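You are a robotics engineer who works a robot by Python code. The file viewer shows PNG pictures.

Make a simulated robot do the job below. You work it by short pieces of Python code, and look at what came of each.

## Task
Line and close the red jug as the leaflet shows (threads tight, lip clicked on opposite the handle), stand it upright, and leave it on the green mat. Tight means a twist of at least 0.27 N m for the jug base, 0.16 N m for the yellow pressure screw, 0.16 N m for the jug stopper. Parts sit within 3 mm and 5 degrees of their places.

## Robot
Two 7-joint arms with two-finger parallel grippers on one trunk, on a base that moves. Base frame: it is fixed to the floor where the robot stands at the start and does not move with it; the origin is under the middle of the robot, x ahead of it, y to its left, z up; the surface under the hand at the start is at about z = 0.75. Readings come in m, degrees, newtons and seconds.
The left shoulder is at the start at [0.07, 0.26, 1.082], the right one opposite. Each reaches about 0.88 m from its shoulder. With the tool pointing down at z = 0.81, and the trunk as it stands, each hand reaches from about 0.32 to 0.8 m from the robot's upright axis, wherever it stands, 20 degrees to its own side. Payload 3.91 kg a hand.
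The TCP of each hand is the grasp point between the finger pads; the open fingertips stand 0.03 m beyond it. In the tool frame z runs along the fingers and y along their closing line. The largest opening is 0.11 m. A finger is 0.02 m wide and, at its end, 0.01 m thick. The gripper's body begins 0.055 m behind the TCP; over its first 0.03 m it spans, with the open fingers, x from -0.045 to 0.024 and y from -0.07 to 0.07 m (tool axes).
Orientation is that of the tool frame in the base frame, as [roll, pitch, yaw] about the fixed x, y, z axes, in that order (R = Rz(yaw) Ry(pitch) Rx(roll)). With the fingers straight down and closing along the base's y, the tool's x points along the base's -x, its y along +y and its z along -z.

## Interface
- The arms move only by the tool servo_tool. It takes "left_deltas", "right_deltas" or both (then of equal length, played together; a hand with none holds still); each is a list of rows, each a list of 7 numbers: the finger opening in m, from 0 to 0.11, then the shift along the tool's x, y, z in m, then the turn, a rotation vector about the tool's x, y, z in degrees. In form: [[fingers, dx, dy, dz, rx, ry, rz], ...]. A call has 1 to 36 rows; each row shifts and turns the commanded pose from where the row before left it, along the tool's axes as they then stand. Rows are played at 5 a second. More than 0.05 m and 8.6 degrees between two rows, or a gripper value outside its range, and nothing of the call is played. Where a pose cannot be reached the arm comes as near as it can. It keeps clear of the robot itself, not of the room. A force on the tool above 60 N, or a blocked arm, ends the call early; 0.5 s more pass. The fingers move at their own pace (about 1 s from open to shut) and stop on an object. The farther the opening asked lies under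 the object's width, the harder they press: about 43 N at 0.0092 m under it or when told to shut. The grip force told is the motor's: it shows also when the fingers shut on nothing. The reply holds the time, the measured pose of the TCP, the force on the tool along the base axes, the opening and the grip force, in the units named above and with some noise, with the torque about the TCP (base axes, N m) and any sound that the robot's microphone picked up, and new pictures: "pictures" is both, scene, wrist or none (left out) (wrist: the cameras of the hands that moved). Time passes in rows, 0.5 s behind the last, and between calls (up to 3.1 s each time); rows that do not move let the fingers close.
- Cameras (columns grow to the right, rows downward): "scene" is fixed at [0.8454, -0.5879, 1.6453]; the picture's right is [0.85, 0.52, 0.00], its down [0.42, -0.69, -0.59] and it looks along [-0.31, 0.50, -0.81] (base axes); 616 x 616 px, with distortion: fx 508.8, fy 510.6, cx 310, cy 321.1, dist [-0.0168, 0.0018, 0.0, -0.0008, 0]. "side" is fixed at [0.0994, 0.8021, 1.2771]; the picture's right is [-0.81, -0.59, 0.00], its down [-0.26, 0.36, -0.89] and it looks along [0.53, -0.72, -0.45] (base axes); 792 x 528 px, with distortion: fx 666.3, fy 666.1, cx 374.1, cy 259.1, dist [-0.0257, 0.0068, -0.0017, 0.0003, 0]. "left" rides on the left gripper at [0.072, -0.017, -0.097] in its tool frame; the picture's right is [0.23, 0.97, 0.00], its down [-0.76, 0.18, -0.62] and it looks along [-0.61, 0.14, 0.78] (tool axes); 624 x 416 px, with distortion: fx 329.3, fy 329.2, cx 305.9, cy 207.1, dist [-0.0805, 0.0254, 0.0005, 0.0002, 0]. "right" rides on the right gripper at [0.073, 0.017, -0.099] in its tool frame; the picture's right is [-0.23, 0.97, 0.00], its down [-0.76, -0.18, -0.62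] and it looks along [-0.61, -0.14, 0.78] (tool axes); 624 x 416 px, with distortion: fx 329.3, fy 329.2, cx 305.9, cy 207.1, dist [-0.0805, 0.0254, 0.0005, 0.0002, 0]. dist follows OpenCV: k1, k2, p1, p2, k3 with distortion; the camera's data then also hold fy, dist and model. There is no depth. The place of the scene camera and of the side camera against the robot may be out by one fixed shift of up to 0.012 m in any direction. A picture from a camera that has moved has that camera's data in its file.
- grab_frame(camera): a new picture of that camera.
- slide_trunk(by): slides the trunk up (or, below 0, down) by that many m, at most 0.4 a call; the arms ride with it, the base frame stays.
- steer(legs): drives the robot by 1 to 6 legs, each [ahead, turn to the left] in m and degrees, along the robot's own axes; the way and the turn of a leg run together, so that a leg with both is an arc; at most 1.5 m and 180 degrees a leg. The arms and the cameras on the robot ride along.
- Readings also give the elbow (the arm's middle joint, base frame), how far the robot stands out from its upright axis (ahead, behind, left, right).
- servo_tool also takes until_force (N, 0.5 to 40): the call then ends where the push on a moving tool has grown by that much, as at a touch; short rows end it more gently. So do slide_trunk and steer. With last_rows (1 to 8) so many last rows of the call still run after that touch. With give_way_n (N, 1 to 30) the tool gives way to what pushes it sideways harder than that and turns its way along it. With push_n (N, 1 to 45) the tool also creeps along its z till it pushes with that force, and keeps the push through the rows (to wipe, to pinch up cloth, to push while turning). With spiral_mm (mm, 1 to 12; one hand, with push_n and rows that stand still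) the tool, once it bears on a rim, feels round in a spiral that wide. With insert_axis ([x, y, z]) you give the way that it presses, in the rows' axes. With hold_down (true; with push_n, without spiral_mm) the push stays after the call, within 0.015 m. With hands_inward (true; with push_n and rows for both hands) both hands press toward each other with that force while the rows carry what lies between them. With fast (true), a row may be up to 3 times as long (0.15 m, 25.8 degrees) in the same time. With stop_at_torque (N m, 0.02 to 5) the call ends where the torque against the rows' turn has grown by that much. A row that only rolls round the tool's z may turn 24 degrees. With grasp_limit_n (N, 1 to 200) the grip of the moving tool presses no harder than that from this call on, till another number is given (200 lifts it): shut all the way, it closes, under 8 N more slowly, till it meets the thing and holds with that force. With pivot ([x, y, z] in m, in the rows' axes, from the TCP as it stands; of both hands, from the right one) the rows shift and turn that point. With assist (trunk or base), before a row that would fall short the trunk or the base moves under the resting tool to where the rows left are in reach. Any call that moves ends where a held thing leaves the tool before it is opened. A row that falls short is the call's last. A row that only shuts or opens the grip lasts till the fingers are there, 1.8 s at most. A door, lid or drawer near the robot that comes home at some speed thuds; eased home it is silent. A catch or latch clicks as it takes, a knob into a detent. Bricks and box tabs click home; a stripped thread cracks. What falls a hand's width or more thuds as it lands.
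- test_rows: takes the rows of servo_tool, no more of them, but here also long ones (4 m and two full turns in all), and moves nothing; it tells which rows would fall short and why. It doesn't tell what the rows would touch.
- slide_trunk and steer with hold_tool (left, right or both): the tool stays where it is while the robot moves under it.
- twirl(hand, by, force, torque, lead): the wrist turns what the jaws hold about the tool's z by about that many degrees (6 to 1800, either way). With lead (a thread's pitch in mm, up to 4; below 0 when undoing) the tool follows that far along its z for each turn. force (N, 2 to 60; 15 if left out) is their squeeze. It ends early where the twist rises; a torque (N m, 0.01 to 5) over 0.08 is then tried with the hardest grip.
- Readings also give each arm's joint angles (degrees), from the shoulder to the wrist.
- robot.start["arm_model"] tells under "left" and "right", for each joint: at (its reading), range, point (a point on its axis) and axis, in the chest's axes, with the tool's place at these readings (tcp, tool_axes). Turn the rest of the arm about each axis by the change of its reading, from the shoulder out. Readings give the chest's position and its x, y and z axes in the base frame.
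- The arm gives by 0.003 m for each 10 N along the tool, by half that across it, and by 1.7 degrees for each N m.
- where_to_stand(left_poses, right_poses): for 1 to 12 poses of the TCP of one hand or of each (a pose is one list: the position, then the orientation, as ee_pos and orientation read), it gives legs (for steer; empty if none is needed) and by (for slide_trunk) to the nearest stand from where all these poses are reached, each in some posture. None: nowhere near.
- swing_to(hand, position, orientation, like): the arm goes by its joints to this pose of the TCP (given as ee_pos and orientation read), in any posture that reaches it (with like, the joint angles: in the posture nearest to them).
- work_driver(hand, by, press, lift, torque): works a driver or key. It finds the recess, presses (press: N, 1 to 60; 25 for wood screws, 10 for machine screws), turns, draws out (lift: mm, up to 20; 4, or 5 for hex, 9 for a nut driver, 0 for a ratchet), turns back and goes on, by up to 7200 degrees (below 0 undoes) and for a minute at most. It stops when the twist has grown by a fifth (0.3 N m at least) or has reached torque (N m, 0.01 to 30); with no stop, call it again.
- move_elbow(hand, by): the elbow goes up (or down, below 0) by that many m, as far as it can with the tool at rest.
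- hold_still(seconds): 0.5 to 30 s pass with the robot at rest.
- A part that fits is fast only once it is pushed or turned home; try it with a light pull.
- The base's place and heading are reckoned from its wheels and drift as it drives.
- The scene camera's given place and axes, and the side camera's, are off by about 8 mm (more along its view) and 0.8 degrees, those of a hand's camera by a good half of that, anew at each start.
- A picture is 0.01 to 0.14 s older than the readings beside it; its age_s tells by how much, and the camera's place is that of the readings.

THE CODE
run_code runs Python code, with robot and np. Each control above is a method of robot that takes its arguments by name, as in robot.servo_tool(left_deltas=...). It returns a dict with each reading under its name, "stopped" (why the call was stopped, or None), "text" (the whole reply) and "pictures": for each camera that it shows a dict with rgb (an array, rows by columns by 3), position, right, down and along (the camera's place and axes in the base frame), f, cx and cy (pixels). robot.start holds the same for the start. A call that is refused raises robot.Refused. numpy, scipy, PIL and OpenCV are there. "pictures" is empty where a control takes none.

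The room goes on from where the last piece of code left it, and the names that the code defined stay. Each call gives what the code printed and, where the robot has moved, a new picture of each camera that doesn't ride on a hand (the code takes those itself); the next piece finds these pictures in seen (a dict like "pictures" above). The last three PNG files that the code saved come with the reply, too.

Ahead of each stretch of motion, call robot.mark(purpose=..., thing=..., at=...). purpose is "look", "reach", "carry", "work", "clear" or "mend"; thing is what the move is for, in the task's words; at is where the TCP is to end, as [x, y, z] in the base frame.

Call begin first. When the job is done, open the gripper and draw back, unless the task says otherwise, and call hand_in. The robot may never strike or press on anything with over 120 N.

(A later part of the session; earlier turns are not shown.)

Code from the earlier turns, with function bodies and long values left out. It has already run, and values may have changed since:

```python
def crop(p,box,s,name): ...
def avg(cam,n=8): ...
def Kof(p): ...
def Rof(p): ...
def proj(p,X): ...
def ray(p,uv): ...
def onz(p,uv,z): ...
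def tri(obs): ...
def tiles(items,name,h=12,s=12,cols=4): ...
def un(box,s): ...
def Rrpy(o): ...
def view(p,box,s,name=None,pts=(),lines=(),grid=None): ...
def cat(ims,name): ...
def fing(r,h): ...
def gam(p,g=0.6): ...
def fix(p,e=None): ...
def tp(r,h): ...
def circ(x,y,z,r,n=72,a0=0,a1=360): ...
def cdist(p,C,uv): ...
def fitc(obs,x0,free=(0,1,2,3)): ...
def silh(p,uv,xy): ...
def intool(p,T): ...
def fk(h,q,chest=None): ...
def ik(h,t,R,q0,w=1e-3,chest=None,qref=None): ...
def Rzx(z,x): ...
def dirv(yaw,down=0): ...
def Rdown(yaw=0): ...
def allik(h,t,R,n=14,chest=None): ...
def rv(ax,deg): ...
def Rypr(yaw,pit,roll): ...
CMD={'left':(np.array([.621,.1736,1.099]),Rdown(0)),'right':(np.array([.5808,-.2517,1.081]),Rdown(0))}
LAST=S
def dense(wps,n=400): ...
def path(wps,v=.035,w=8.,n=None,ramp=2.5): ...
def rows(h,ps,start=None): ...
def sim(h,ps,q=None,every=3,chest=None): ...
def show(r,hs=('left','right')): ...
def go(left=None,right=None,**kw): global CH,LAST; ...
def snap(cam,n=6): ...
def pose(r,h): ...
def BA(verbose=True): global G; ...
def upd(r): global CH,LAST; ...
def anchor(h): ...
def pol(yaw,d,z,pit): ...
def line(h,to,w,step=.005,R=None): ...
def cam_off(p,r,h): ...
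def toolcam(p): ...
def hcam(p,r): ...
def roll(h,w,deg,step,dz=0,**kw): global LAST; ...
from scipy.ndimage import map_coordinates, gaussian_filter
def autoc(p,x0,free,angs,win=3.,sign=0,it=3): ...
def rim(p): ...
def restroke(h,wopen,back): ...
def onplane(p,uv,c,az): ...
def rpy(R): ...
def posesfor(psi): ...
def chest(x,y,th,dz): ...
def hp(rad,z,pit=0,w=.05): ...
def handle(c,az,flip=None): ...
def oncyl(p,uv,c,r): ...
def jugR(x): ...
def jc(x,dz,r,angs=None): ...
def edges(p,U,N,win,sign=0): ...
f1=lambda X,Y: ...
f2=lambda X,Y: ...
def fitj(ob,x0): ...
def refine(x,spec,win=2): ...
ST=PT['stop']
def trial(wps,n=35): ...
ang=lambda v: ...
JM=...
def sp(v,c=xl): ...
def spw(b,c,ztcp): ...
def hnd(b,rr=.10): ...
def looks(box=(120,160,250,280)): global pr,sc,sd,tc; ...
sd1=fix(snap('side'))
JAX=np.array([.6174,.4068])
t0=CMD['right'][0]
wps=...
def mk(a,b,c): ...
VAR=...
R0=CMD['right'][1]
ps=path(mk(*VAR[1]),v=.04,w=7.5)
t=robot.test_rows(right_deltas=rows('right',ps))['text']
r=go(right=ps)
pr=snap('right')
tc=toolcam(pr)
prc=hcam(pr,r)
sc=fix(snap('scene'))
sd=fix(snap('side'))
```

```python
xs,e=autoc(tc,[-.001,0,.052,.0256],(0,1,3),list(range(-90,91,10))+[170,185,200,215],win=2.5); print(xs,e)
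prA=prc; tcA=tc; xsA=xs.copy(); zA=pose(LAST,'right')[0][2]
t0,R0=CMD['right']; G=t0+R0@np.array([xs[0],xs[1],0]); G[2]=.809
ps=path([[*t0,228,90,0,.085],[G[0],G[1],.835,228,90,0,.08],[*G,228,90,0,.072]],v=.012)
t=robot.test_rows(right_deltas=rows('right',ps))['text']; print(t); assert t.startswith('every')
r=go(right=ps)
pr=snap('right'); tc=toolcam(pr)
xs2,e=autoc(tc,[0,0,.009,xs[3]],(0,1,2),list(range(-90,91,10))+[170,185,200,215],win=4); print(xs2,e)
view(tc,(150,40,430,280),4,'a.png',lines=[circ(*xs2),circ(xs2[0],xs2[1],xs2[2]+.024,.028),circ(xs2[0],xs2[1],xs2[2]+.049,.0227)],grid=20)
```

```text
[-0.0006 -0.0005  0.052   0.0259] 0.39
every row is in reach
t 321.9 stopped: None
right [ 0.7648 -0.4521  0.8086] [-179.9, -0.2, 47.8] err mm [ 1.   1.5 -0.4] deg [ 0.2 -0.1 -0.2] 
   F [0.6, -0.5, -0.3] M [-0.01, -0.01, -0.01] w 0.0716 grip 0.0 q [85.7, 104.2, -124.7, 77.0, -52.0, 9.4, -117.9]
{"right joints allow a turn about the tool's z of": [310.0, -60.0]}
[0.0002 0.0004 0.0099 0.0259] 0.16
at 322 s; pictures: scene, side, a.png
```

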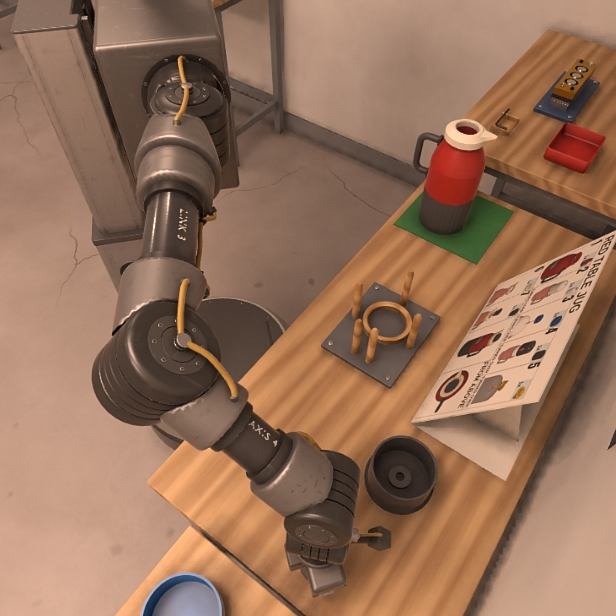

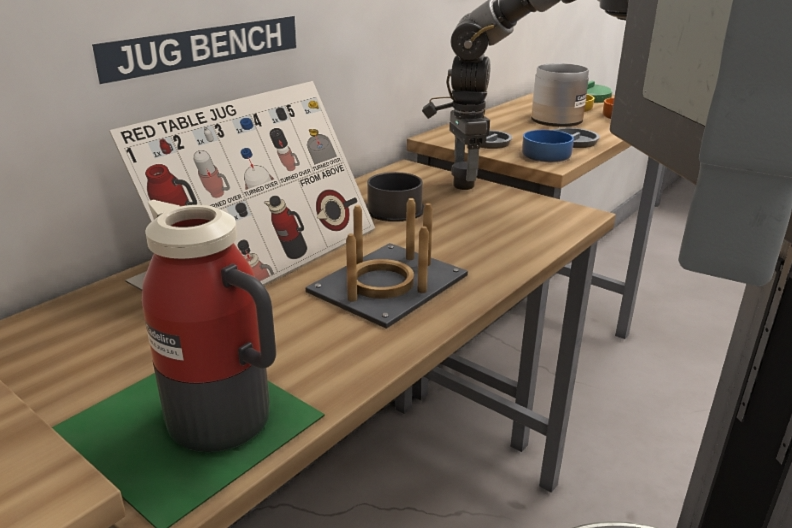

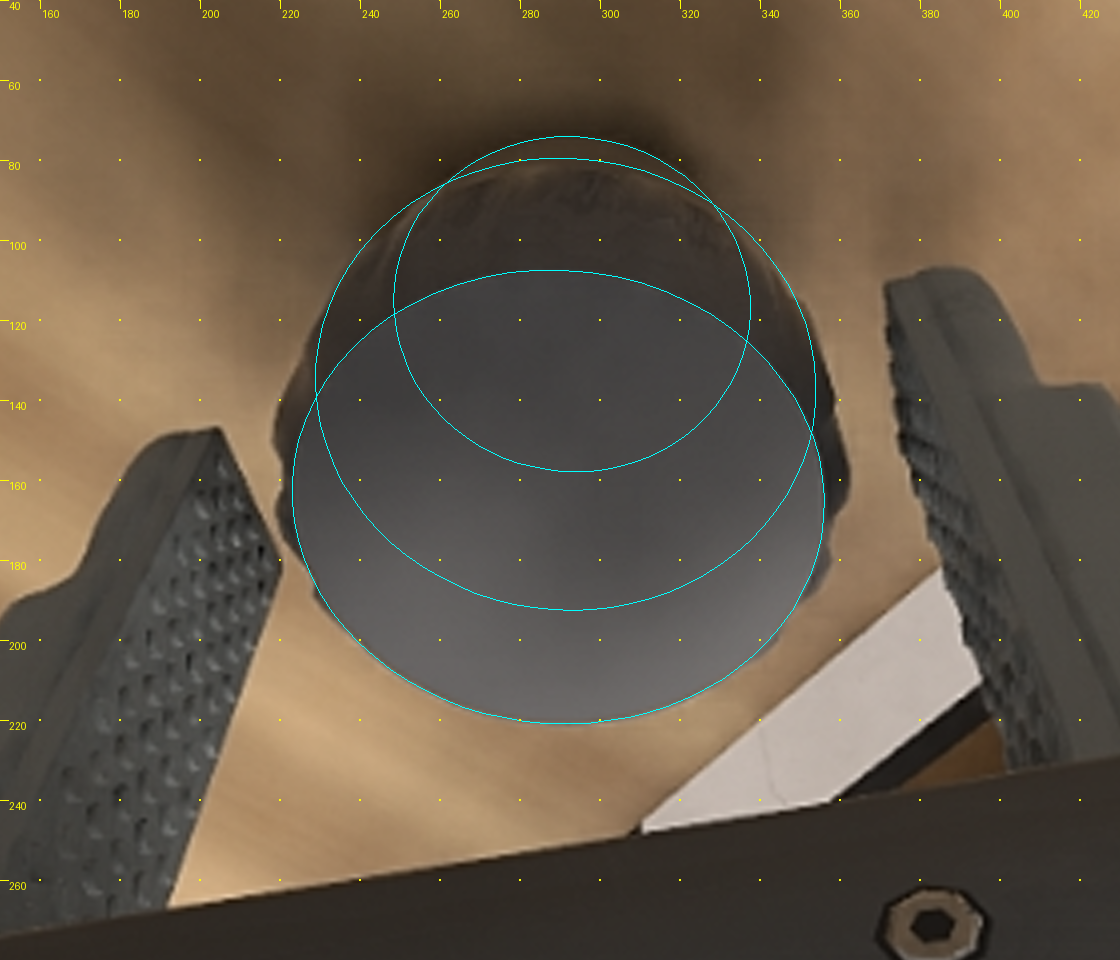

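```python
t0,R0=CMD['right']
r=go(right=[(t0+[0,0,.0015],R0,.064),(t0+[0,0,.0015],R0,0.)])
pr=snap('right'); tc=toolcam(pr)
xs3,e=autoc(tc,[0,0,.011,xs[3]],(0,1,2),list(range(-70,71,10))+[170,185,200,215],win=4); print(xs3,e)
view(tc,(150,40,430,280),4,'a.png',lines=[circ(*xs3)])
t0=CMD['right'][0]
def mk2(a,b,c):
    return [[*t0,228,90,0,0],[t0[0],t0[1]+.004,.85,228,90,0,0],[*a,243,90,0,0],[*b,262,90,0,0],[*c,278,90,0,0],[.668,.14,1.07,305,90,0,0],[.634,.30,1.112,326,90,0,0],[JAX[0],JAX[1],1.095,338,90,0,0]]
VAR=[((.735,-.33,.905),(.71,-.18,.935),(.70,-.06,.985)),((.725,-.33,.895),(.70,-.18,.92),(.70,-.06,.975))]
for v in VAR:
    ps=path(mk2(*v),v=.04,w=7.5); print(v,len(ps),robot.test_rows(right_deltas=rows('right',ps))['text'][:200])
ps=path(mk2(*VAR[0]),v=.04,w=7.5);print(np.round([p[0] for p in ps],3)); sim('right',ps)
```

```text
t 323.0 stopped: None
right [ 0.7653 -0.4521  0.8106] [179.9, -0.1, 47.6] err mm [1.5 1.5 0.1] deg [ 0.  -0.1 -0.4] 
   F [0.3, 0.7, 0.0] M [0.01, -0.01, 0.01] w 0.0561 grip 42.5 q [85.5, 104.3, -124.1, 77.4, -52.3, 8.9, -117.7]
{"right joints allow a turn about the tool's z of": [310.0, -60.0]}
[ 0.0001 -0.0002  0.0103  0.0259] 0.39
((0.735, -0.33, 0.905), (0.71, -0.18, 0.935), (0.7, -0.06, 0.985)) 27 right hand would fall short: row 20, 21, 22, 23, 24, 25, 26, 27 (row 20: joint 1, 2, 5 at its end (1 is at the shoulder); short by 0.011 m and 1.0 degrees; another posture of the arm reaches the last 
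((0.725, -0.33, 0.895), (0.7, -0.18, 0.92), (0.7, -0.06, 0.975)) 27 every row is in reach
[[ 0.764 -0.453  0.818]
 [ 0.764 -0.451  0.842]
 [ 0.759 -0.429  0.872]
 [ 0.75  -0.394  0.887]
 [ 0.741 -0.358  0.897]
 [ 0.733 -0.321  0.907]
 [ 0.726 -0.283  0.915]
 [ 0.719 -0.245  0.922]
 [ 0.713 -0.207  0.929]
 [ 0.709 -0.169  0.938]
 [ 0.706 -0.133  0.952]
 [ 0.703 -0.097  0.968]
 [ 0.7   -0.062  0.984]
 [ 0.696 -0.026  1.   ]
 [ 0.691  0.009  1.016]
 [ 0.685  0.044  1.032]
 [ 0.679  0.08   1.047]
 [ 0.672  0.116  1.062]
 [ 0.666  0.152  1.074]
 [ 0.658  0.189  1.087]
 [ 0.65   0.225  1.099]
 [ 0.641  0.262  1.108]
 [ 0.634  0.3    1.112]
 [ 0.627  0.339  1.11 ]
 [ 0.622  0.377  1.103]
 [ 0.618  0.399  1.097]
 [ 0.617  0.407  1.095]]
0 [ 0.764 -0.453  0.818] [  85.  105. -121.   78.  -54.    9. -119.] 0.0 0.0 [ 0.57 -0.46  1.21  0.76 -0.44  1.09]
3 [ 0.75  -0.394  0.887] [  83.  110. -102.   95.  -71.    1. -116.] 0.0 0.0 [ 0.54 -0.47  1.23  0.75 -0.39  1.15]
6 [ 0.726 -0.283  0.915] [  84.  105.  -95.  115.  -79.   -3. -105.] 0.0 0.0 [ 0.57 -0.45  1.23  0.73 -0.29  1.18]
9 [ 0.709 -0.169  0.938] [ 34.  92. -40. 127. -84.  -2. -94.] 0.0 0.0 [ 0.64 -0.39  1.23  0.71 -0.17  1.21]
12 [ 0.7   -0.062  0.984] [-35. 123.  15. 130. -54.   6. -87.] 0.0 0.0 [ 0.68 -0.26  1.38  0.69 -0.06  1.25]
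15 [0.685 0.044 1.032] [-40. 140.  27. 126. -50.  16. -87.] 0.0 0.0 [ 0.68 -0.15  1.43  0.67  0.04  1.3 ]
18 [0.666 0.152 1.074] [-52. 147.  54. 113. -65.  23. -97.] 0.0 0.0 [ 0.68 -0.08  1.41  0.64  0.14  1.34]
21 [0.641 0.262 1.108] [ -66.  147.   81.  104.  -78.   19. -114.] 29.5 11.2 [ 0.71 -0.05  1.35  0.64  0.17  1.36]
24 [0.622 0.377 1.103] [ -66.  147.   76.  103.  -58.   15. -125.] 80.0 26.3 [ 0.71 -0.05  1.35  0.65  0.18  1.34]
26 [0.617 0.407 1.095] [ -66.  147.   73.  103.  -52.   13. -127.] 97.1 29.8 [ 0.71 -0.05  1.35  0.66  0.18  1.33]
at 323 s; pictures: scene, side, a.png
```

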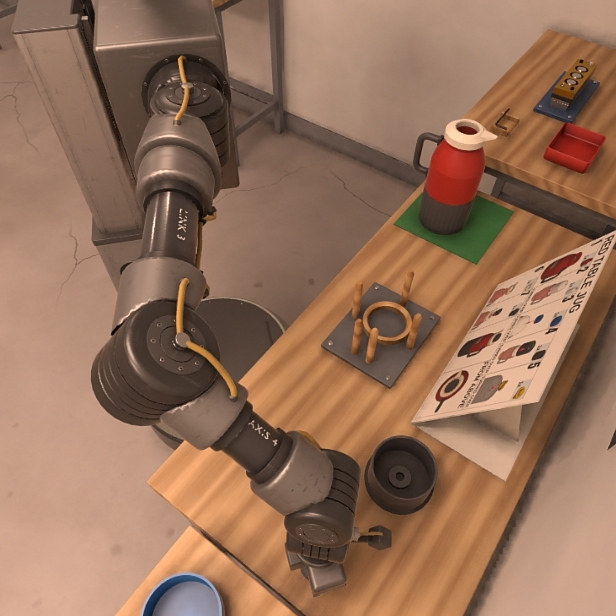

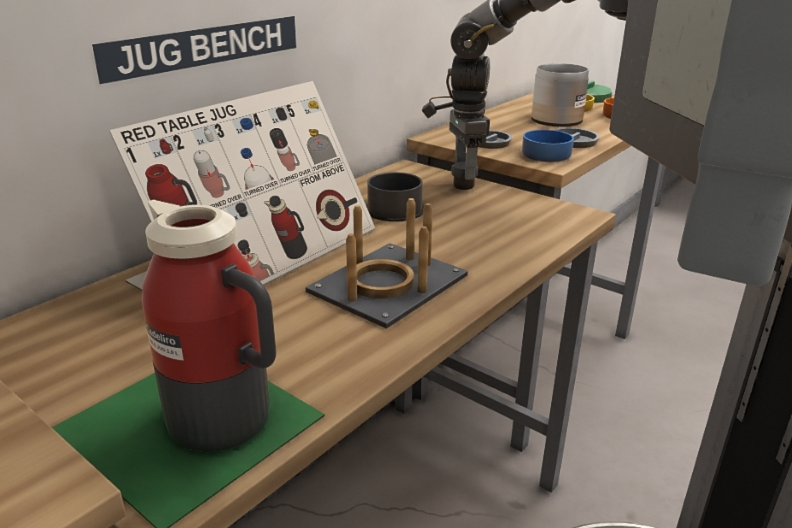

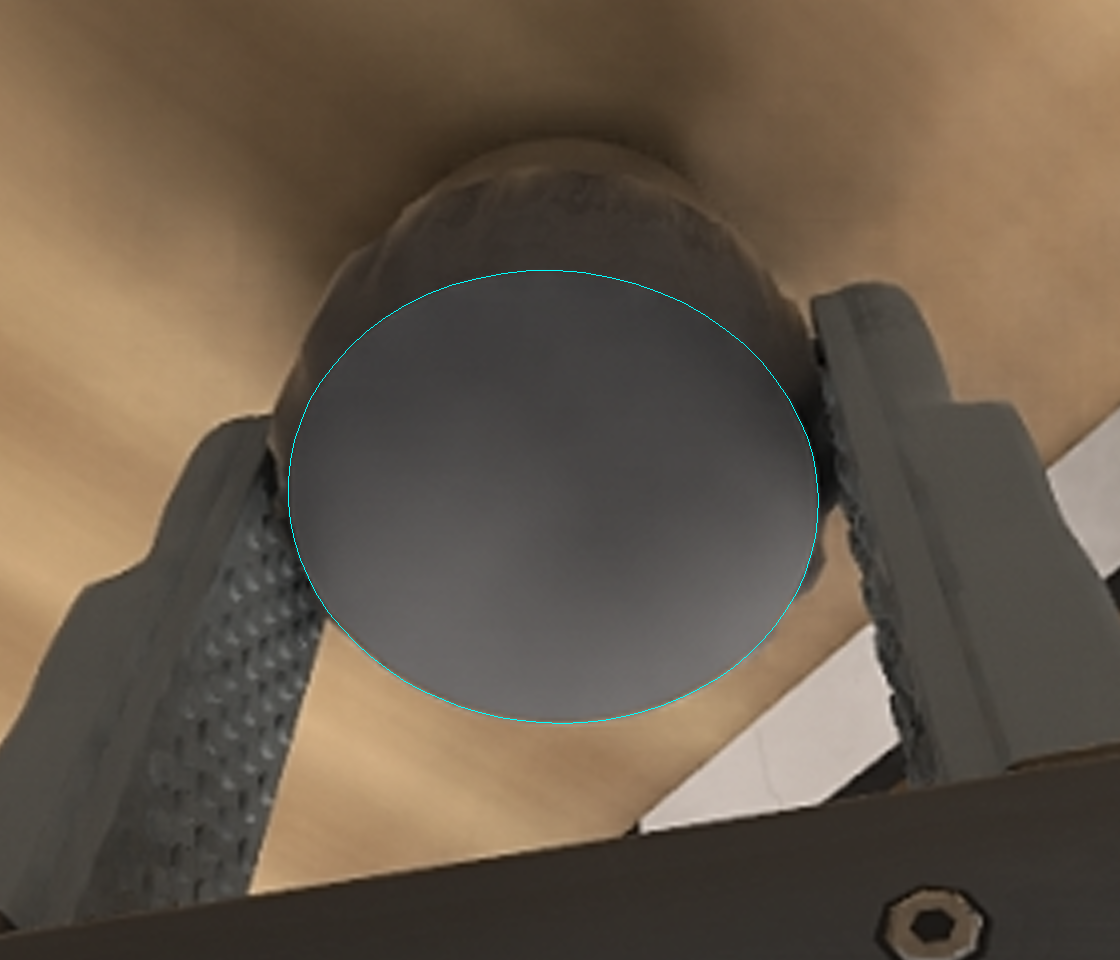

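```python
v=((.722,-.33,.884),(.69,-.19,.90),(.69,-.06,.968))
ps=path(mk2(*v),v=.04,w=7.5); t=robot.test_rows(right_deltas=rows('right',ps))['text']; print(t); print(np.round([p[0] for p in ps[7:15]],3)); q=sim('right',ps); assert t.startswith('every') and q[0]>60
robot.mark(purpose='carry',thing='jug stopper',at=[JAX[0],JAX[1],1.056])
r=go(right=ps)
pr=snap('right'); tc=toolcam(pr); sc=fix(snap('scene')); sd=fix(snap('side'))
view(tc,(130,0,450,250),3.6,'a.png',lines=[circ(*xs3),circ(0,0,.0894,.045)])
view(sd,(120,130,260,280),7,'b.png',grid=10); view(sc,(435,80,515,160),12,'c.png',grid=10)
```

```text
every row is in reach
[[ 0.696 -0.239  0.893]
 [ 0.69  -0.2    0.898]
 [ 0.69  -0.162  0.909]
 [ 0.69  -0.128  0.927]
 [ 0.69  -0.094  0.948]
 [ 0.69  -0.06   0.968]
 [ 0.689 -0.025  0.987]
 [ 0.686  0.009  1.006]]
0 [ 0.764 -0.453  0.818] [  85.  105. -121.   78.  -54.    9. -119.] 0.0 0.0 [ 0.56 -0.46  1.21  0.76 -0.44  1.09]
3 [ 0.742 -0.389  0.875] [  83.  110. -105.   97.  -68.   -0. -115.] 0.0 0.0 [ 0.54 -0.47  1.23  0.74 -0.39  1.14]
6 [ 0.706 -0.277  0.89 ] [  84.  105. -101.  118.  -74.   -7. -104.] 0.0 0.0 [ 0.57 -0.45  1.22  0.71 -0.28  1.16]
9 [ 0.69  -0.162  0.909] [ 86.  90. -98. 129. -81.  -8. -93.] 0.0 0.0 [ 0.64 -0.39  1.22  0.7  -0.16  1.18]
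12 [ 0.69  -0.06   0.968] [ 109.   72. -111.  131.  -84.    2.  -86.] 0.0 0.0 [ 0.7  -0.29  1.26  0.69 -0.06  1.24]
15 [0.682 0.043 1.025] [ 113.   55. -107.  125.  -84.   12.  -89.] 0.0 0.0 [ 0.73 -0.19  1.31  0.67  0.04  1.29]
18 [0.666 0.15  1.074] [ 115.   38. -105.  112.  -84.   19. -100.] 0.0 0.0 [ 0.71 -0.08  1.35  0.64  0.14  1.34]
21 [0.642 0.261 1.108] [ 117.   20. -106.   91.  -83.   25. -118.] 0.0 0.0 [0.67 0.02 1.38 0.61 0.25 1.37]
24 [0.622 0.377 1.103] [ 115.   -2. -117.   60.  -79.   35. -141.] 0.0 0.0 [0.58 0.13 1.37 0.58 0.37 1.36]
26 [0.617 0.407 1.095] [ 114.   -9. -124.   49.  -77.   43. -148.] 0.0 0.0 [0.55 0.17 1.36 0.57 0.4  1.34]
t 328.9 stopped: None
right [0.6182 0.408  1.0947] [180.0, -0.1, 157.8] err mm [ 0.8  1.2 -0.3] deg [ 0.   0.1 -0.2] 
   F [0.5, 0.3, 0.2] M [0.0, 0.01, -0.03] w 0.0561 grip 43.3 q [116.5, -10.1, -132.1, 52.1, -67.6, 48.8, -141.5]
{"right joints allow a turn about the tool's z of": [320.0, -50.0]}
at 329 s; pictures: scene, side, a.png, b.png, c.png
```

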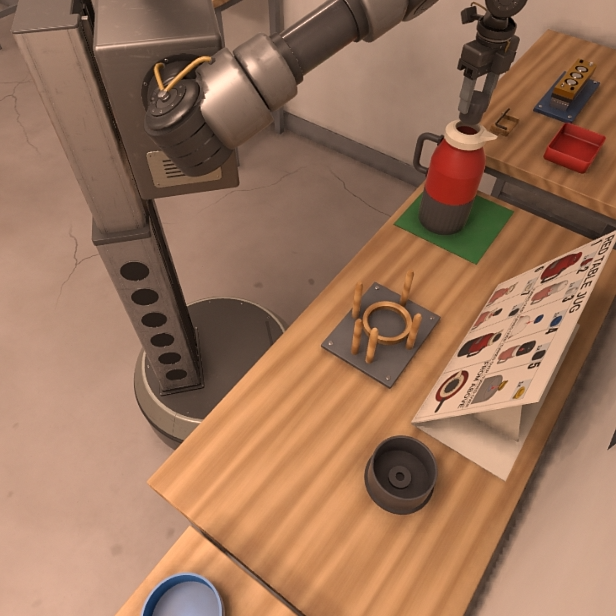

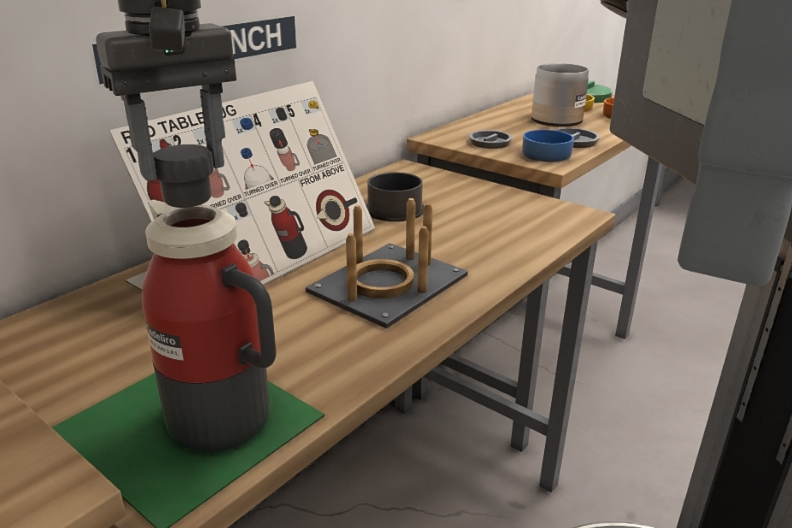

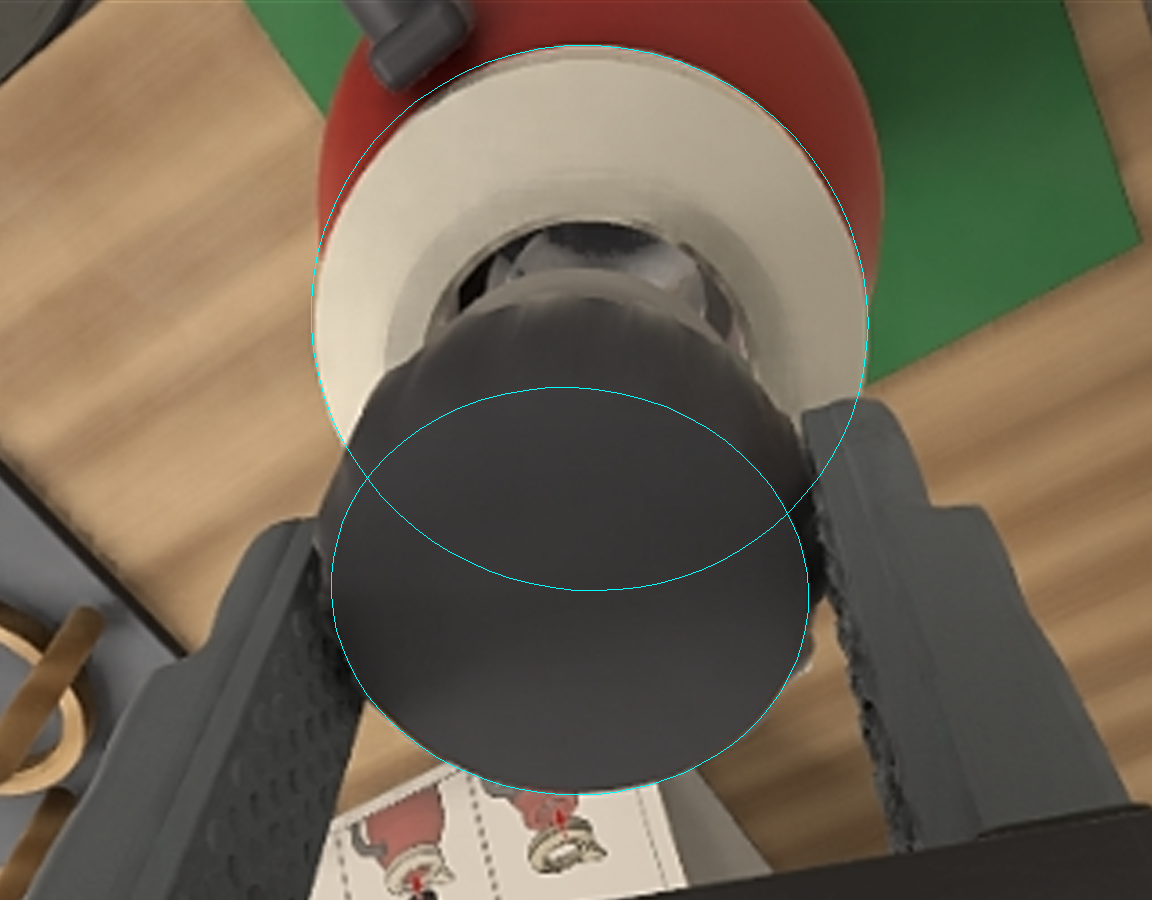

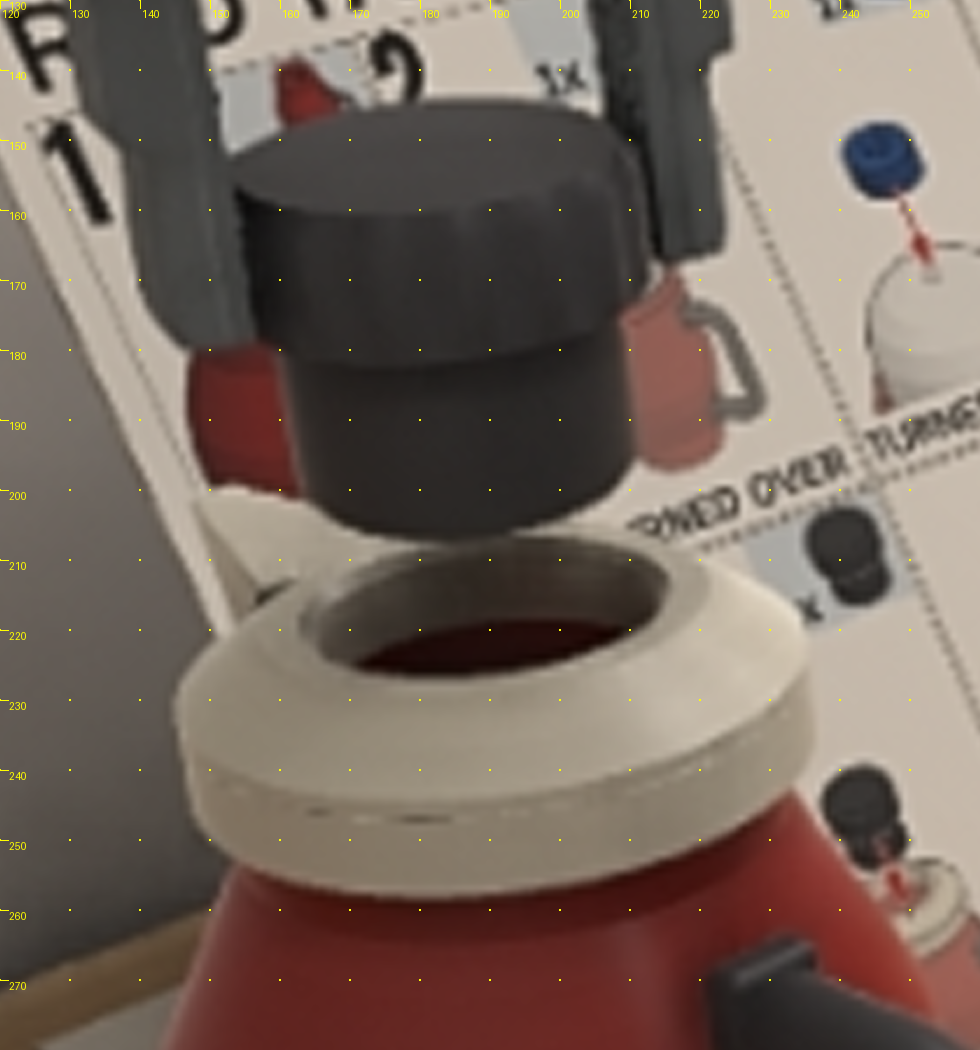

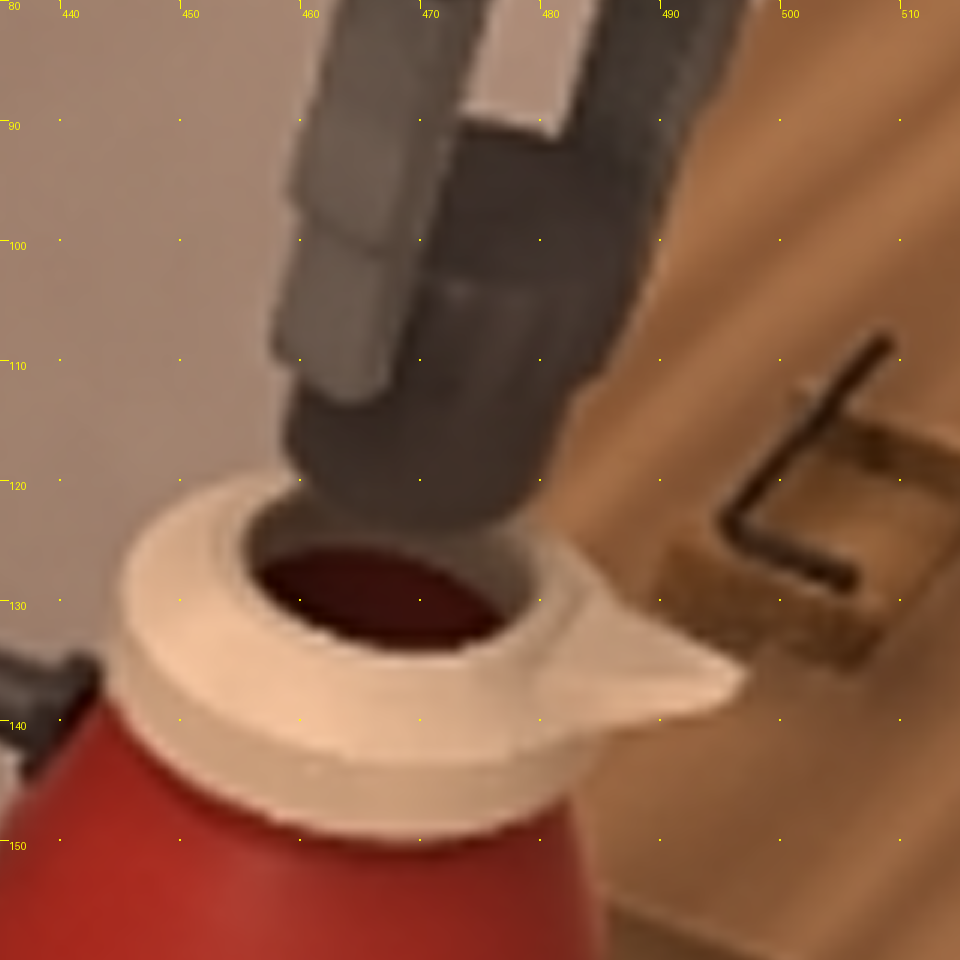

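```python
x1,e1=autoc(tc,[-.002,0,.0894,.045],(0,1),list(range(-100,110,6)),win=1.6); print('lip in tool',x1,e1)
R0=CMD['right'][1]; print('shift world',R0@np.array([x1[0]-xs3[0],x1[1]-xs3[1],0]))
def edges(p,x,angs,win=2.):
    im=gaussian_filter(p['rgb'].astype(float),(.6,.6,0)); a=np.radians(np.array(angs,float)); f=lambda r:proj(p,np.c_[x[0]+r*np.cos(a),x[1]+r*np.sin(a),np.full(len(a),x[2])])
    u=f(x[3]); n=f(x[3]+.0005)-u; n/=np.linalg.norm(n,axis=1,keepdims=True); s=np.arange(-win,win+.01,.1); pts=[]
    for ui,ni in zip(u,n):
        smp=lambda o:np.array([map_coordinates(im[...,c],[ui[1]+(s+o)*ni[1],ui[0]+(s+o)*ni[0]],order=1) for c in range(3)])
        pts.append(ui+s[np.argmax(np.linalg.norm(smp(.6)-smp(-.6),axis=0))]*ni)
    return pts
s1,e=autoc(sd,[JM[0],JM[1],1.0845,.0259],(0,1),list(range(-60,30,10))+list(range(90,200,10)),win=2.5); print('top side',s1,e)
L=[circ(JM[0],JM[1],1.0845,.0259),circ(JM[0],JM[1],1.0385,.0235),circ(JM[0],JM[1],1.0615,.0235),circ(JM[0],JM[1],1.0058,.045),circ(JM[0],JM[1],1.015,.0266)]
view(sd,(120,130,260,280),7,'b.png',lines=L); view(sc,(435,80,515,160),12,'c.png',lines=L)
view(tc,(190,0,400,150),5,'a.png',lines=[circ(*x1),circ(x1[0],x1[1],.0795,.0266),circ(xs3[0],xs3[1],.0565,.0235)])
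```

```text
lip in tool [-0.0017 -0.0002  0.0894  0.045 ] 0.61
shift world [ 0.0016 -0.0007  0.    ]
top side [0.6122 0.4171 1.0845 0.0259] 0.42
at 329 s; pictures: b.png, c.png, a.png
```

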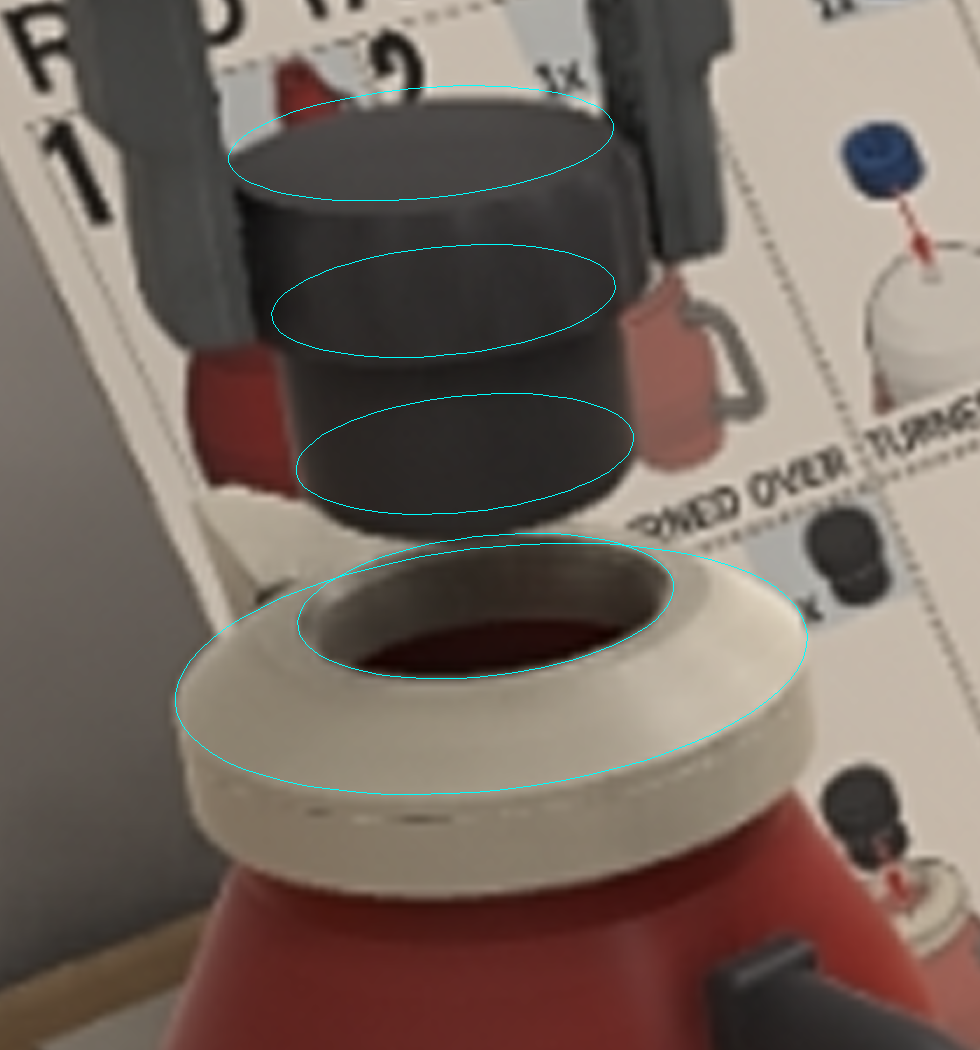

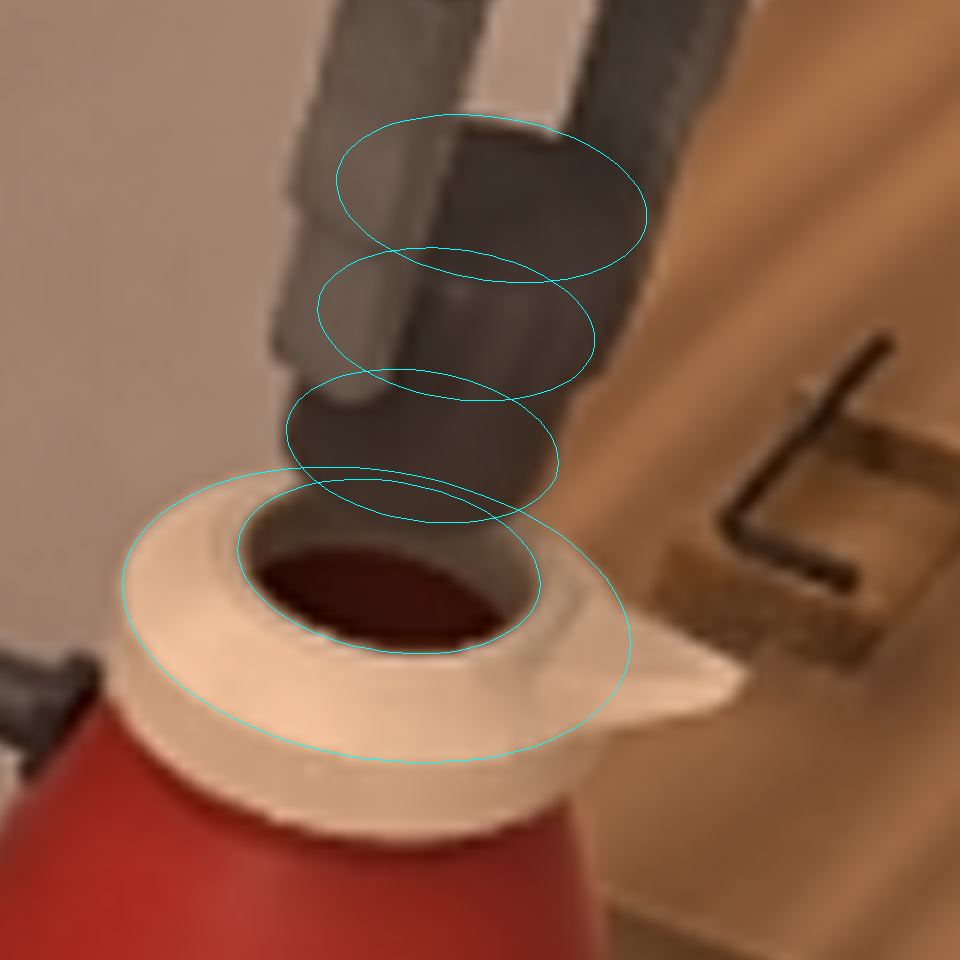

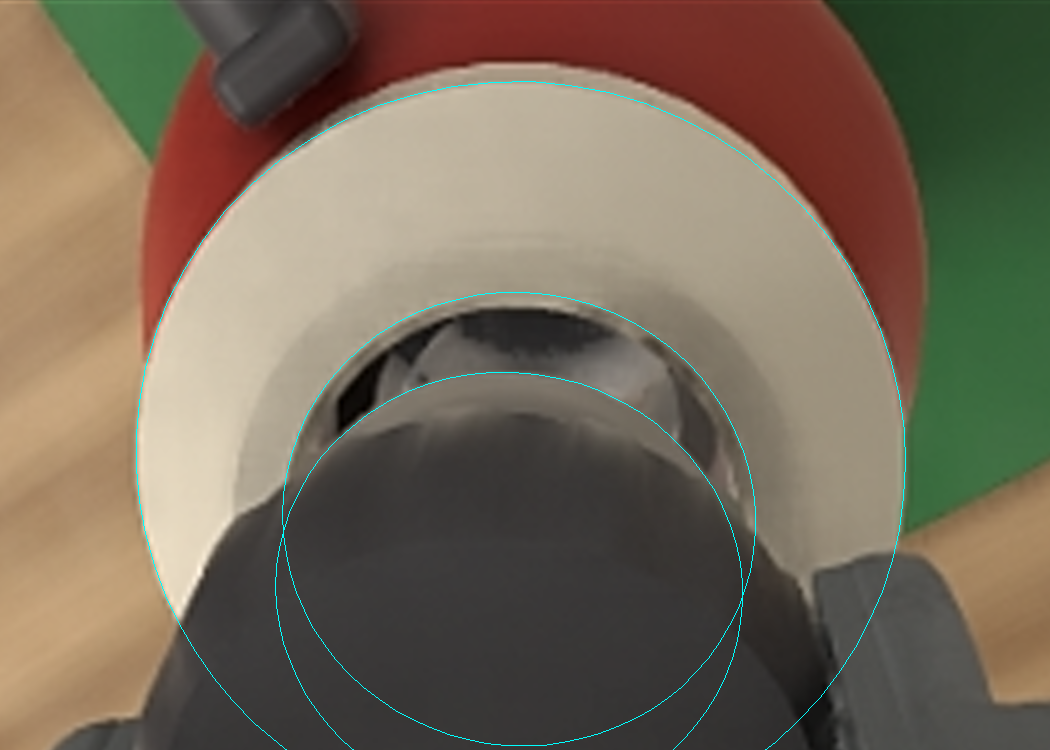

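```python
t0,R0=CMD['right']; c=t0+[.0011,-.0003,0]
ps=[(t0+[.0006,-.0002,-.005],R0,0.),(c+[0,0,-.010],R0,0.),(c+[0,0,-.015],R0,0.),(c+[0,0,-.019],R0,0.)]+[(c+[0,0,-.019-.002*k],R0,0.) for k in range(1,16)]
r=go(right=ps,until_force=3)
def looks2():
    global pr,tc,sc,sd
    pr=snap('right'); tc=toolcam(pr); sc=fix(snap('scene')); sd=fix(snap('side'))
    view(tc,(130,0,450,250),3,'a.png',lines=[circ(*xs3)])
    view(sd,(110,130,290,380),4.5,'b.png',lines=[hnd(178.7),spw(-1,JM,1.0232)],grid=20)
looks2()
```

```text
t 332.8 stopped: stopped in row 17 (right hand): the force on the tool changed by as much as was asked; the commanded pose now lies on the row's line, as far along as the tool got
right [0.62   0.4066 1.0538] [-179.9, 0.0, 157.8] err mm [1.5 0.1 7.8] deg [-0.1  0.  -0.2] 
   F [0.2, -1.2, 0.2] M [-0.03, 0.0, -0.02] w 0.0561 grip 42.6 q [112.7, -8.6, -130.5, 54.5, -65.4, 43.3, -139.0]
{"right joints allow a turn about the tool's z of": [320.0, -50.0], 'stopped in row 17 (right hand)': "the force on the tool changed by as much as was asked; the commanded pose now lies on the row's line, as far along as the tool got"}
at 333 s; pictures: scene, side, a.png, b.png
```

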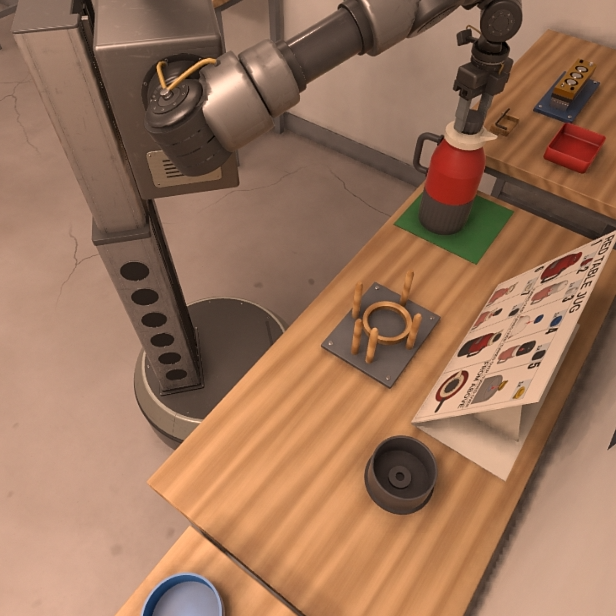

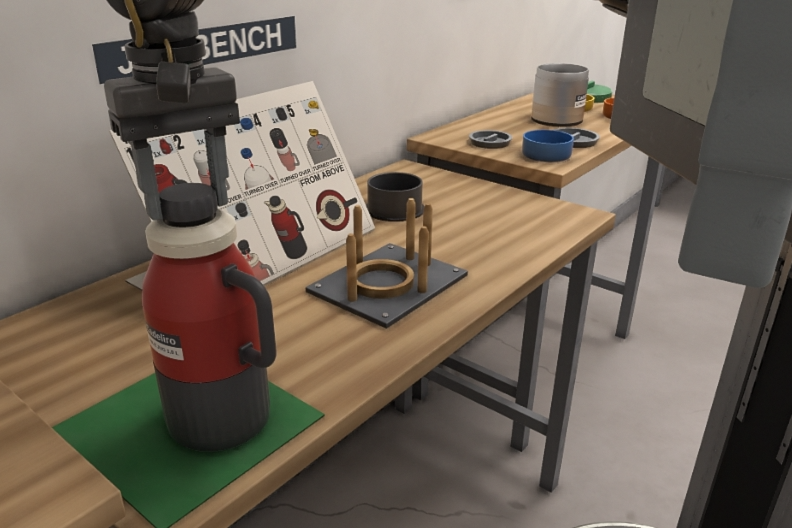

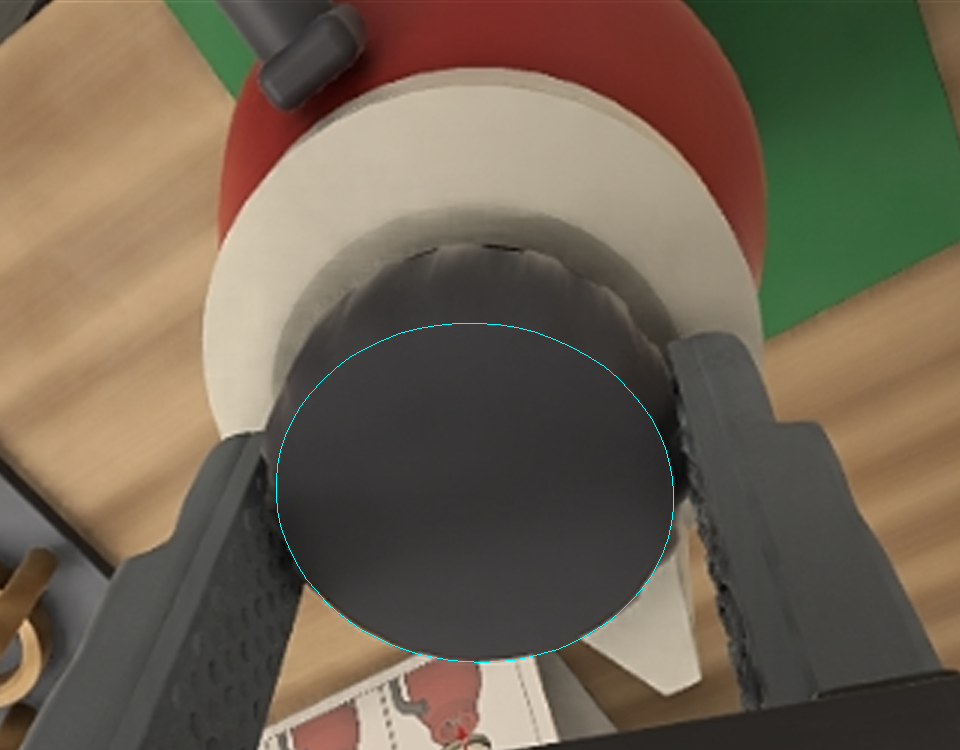

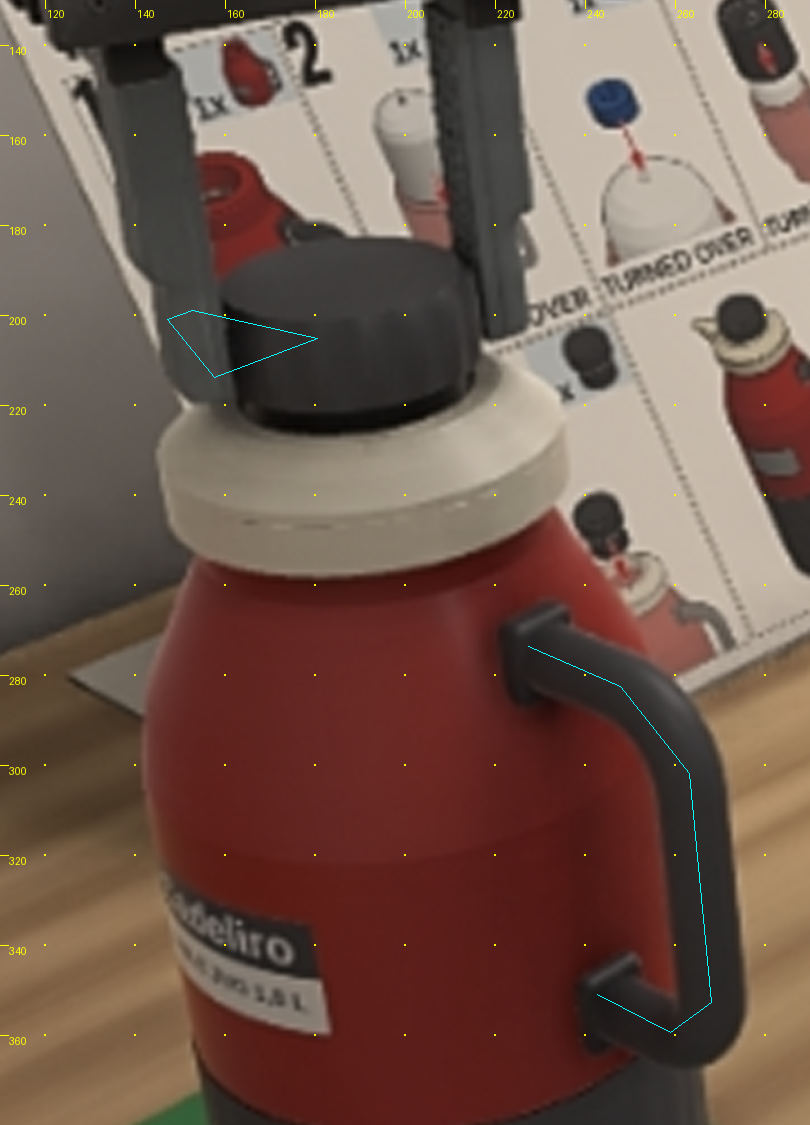

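```python
sdS=sd; t0,R0=CMD['right']; CMD['right']=(t0,Rdown(338))
robot.mark(purpose='work',thing='jug stopper',at=[t0[0],t0[1],1.049])
t=robot.test_rows(right_deltas=[[0,0,0,0,0,0,10]]*29)['text']; print(t); assert t.startswith('every')
r=roll('right',0.,290,10,push_n=3.5,stop_at_torque=.12)
looks2()
```

```text
every row is in reach
t 339.1 stopped: None
right [0.621  0.4078 1.0514] [179.7, 0.0, -132.3] err mm [0. 0. 0.] deg [ 0.2  0.2 -0.3] 
   F [-0.5, 2.2, 3.1] M [0.08, 0.06, 0.02] w 0.0561 grip 42.7 q [105.5, -8.6, -112.8, 41.7, -84.8, 29.0, 135.1]
{"right joints allow a turn about the tool's z of": [30.0, -340.0]}
   yaw 47.7
at 339 s; pictures: scene, side, a.png, b.png
```

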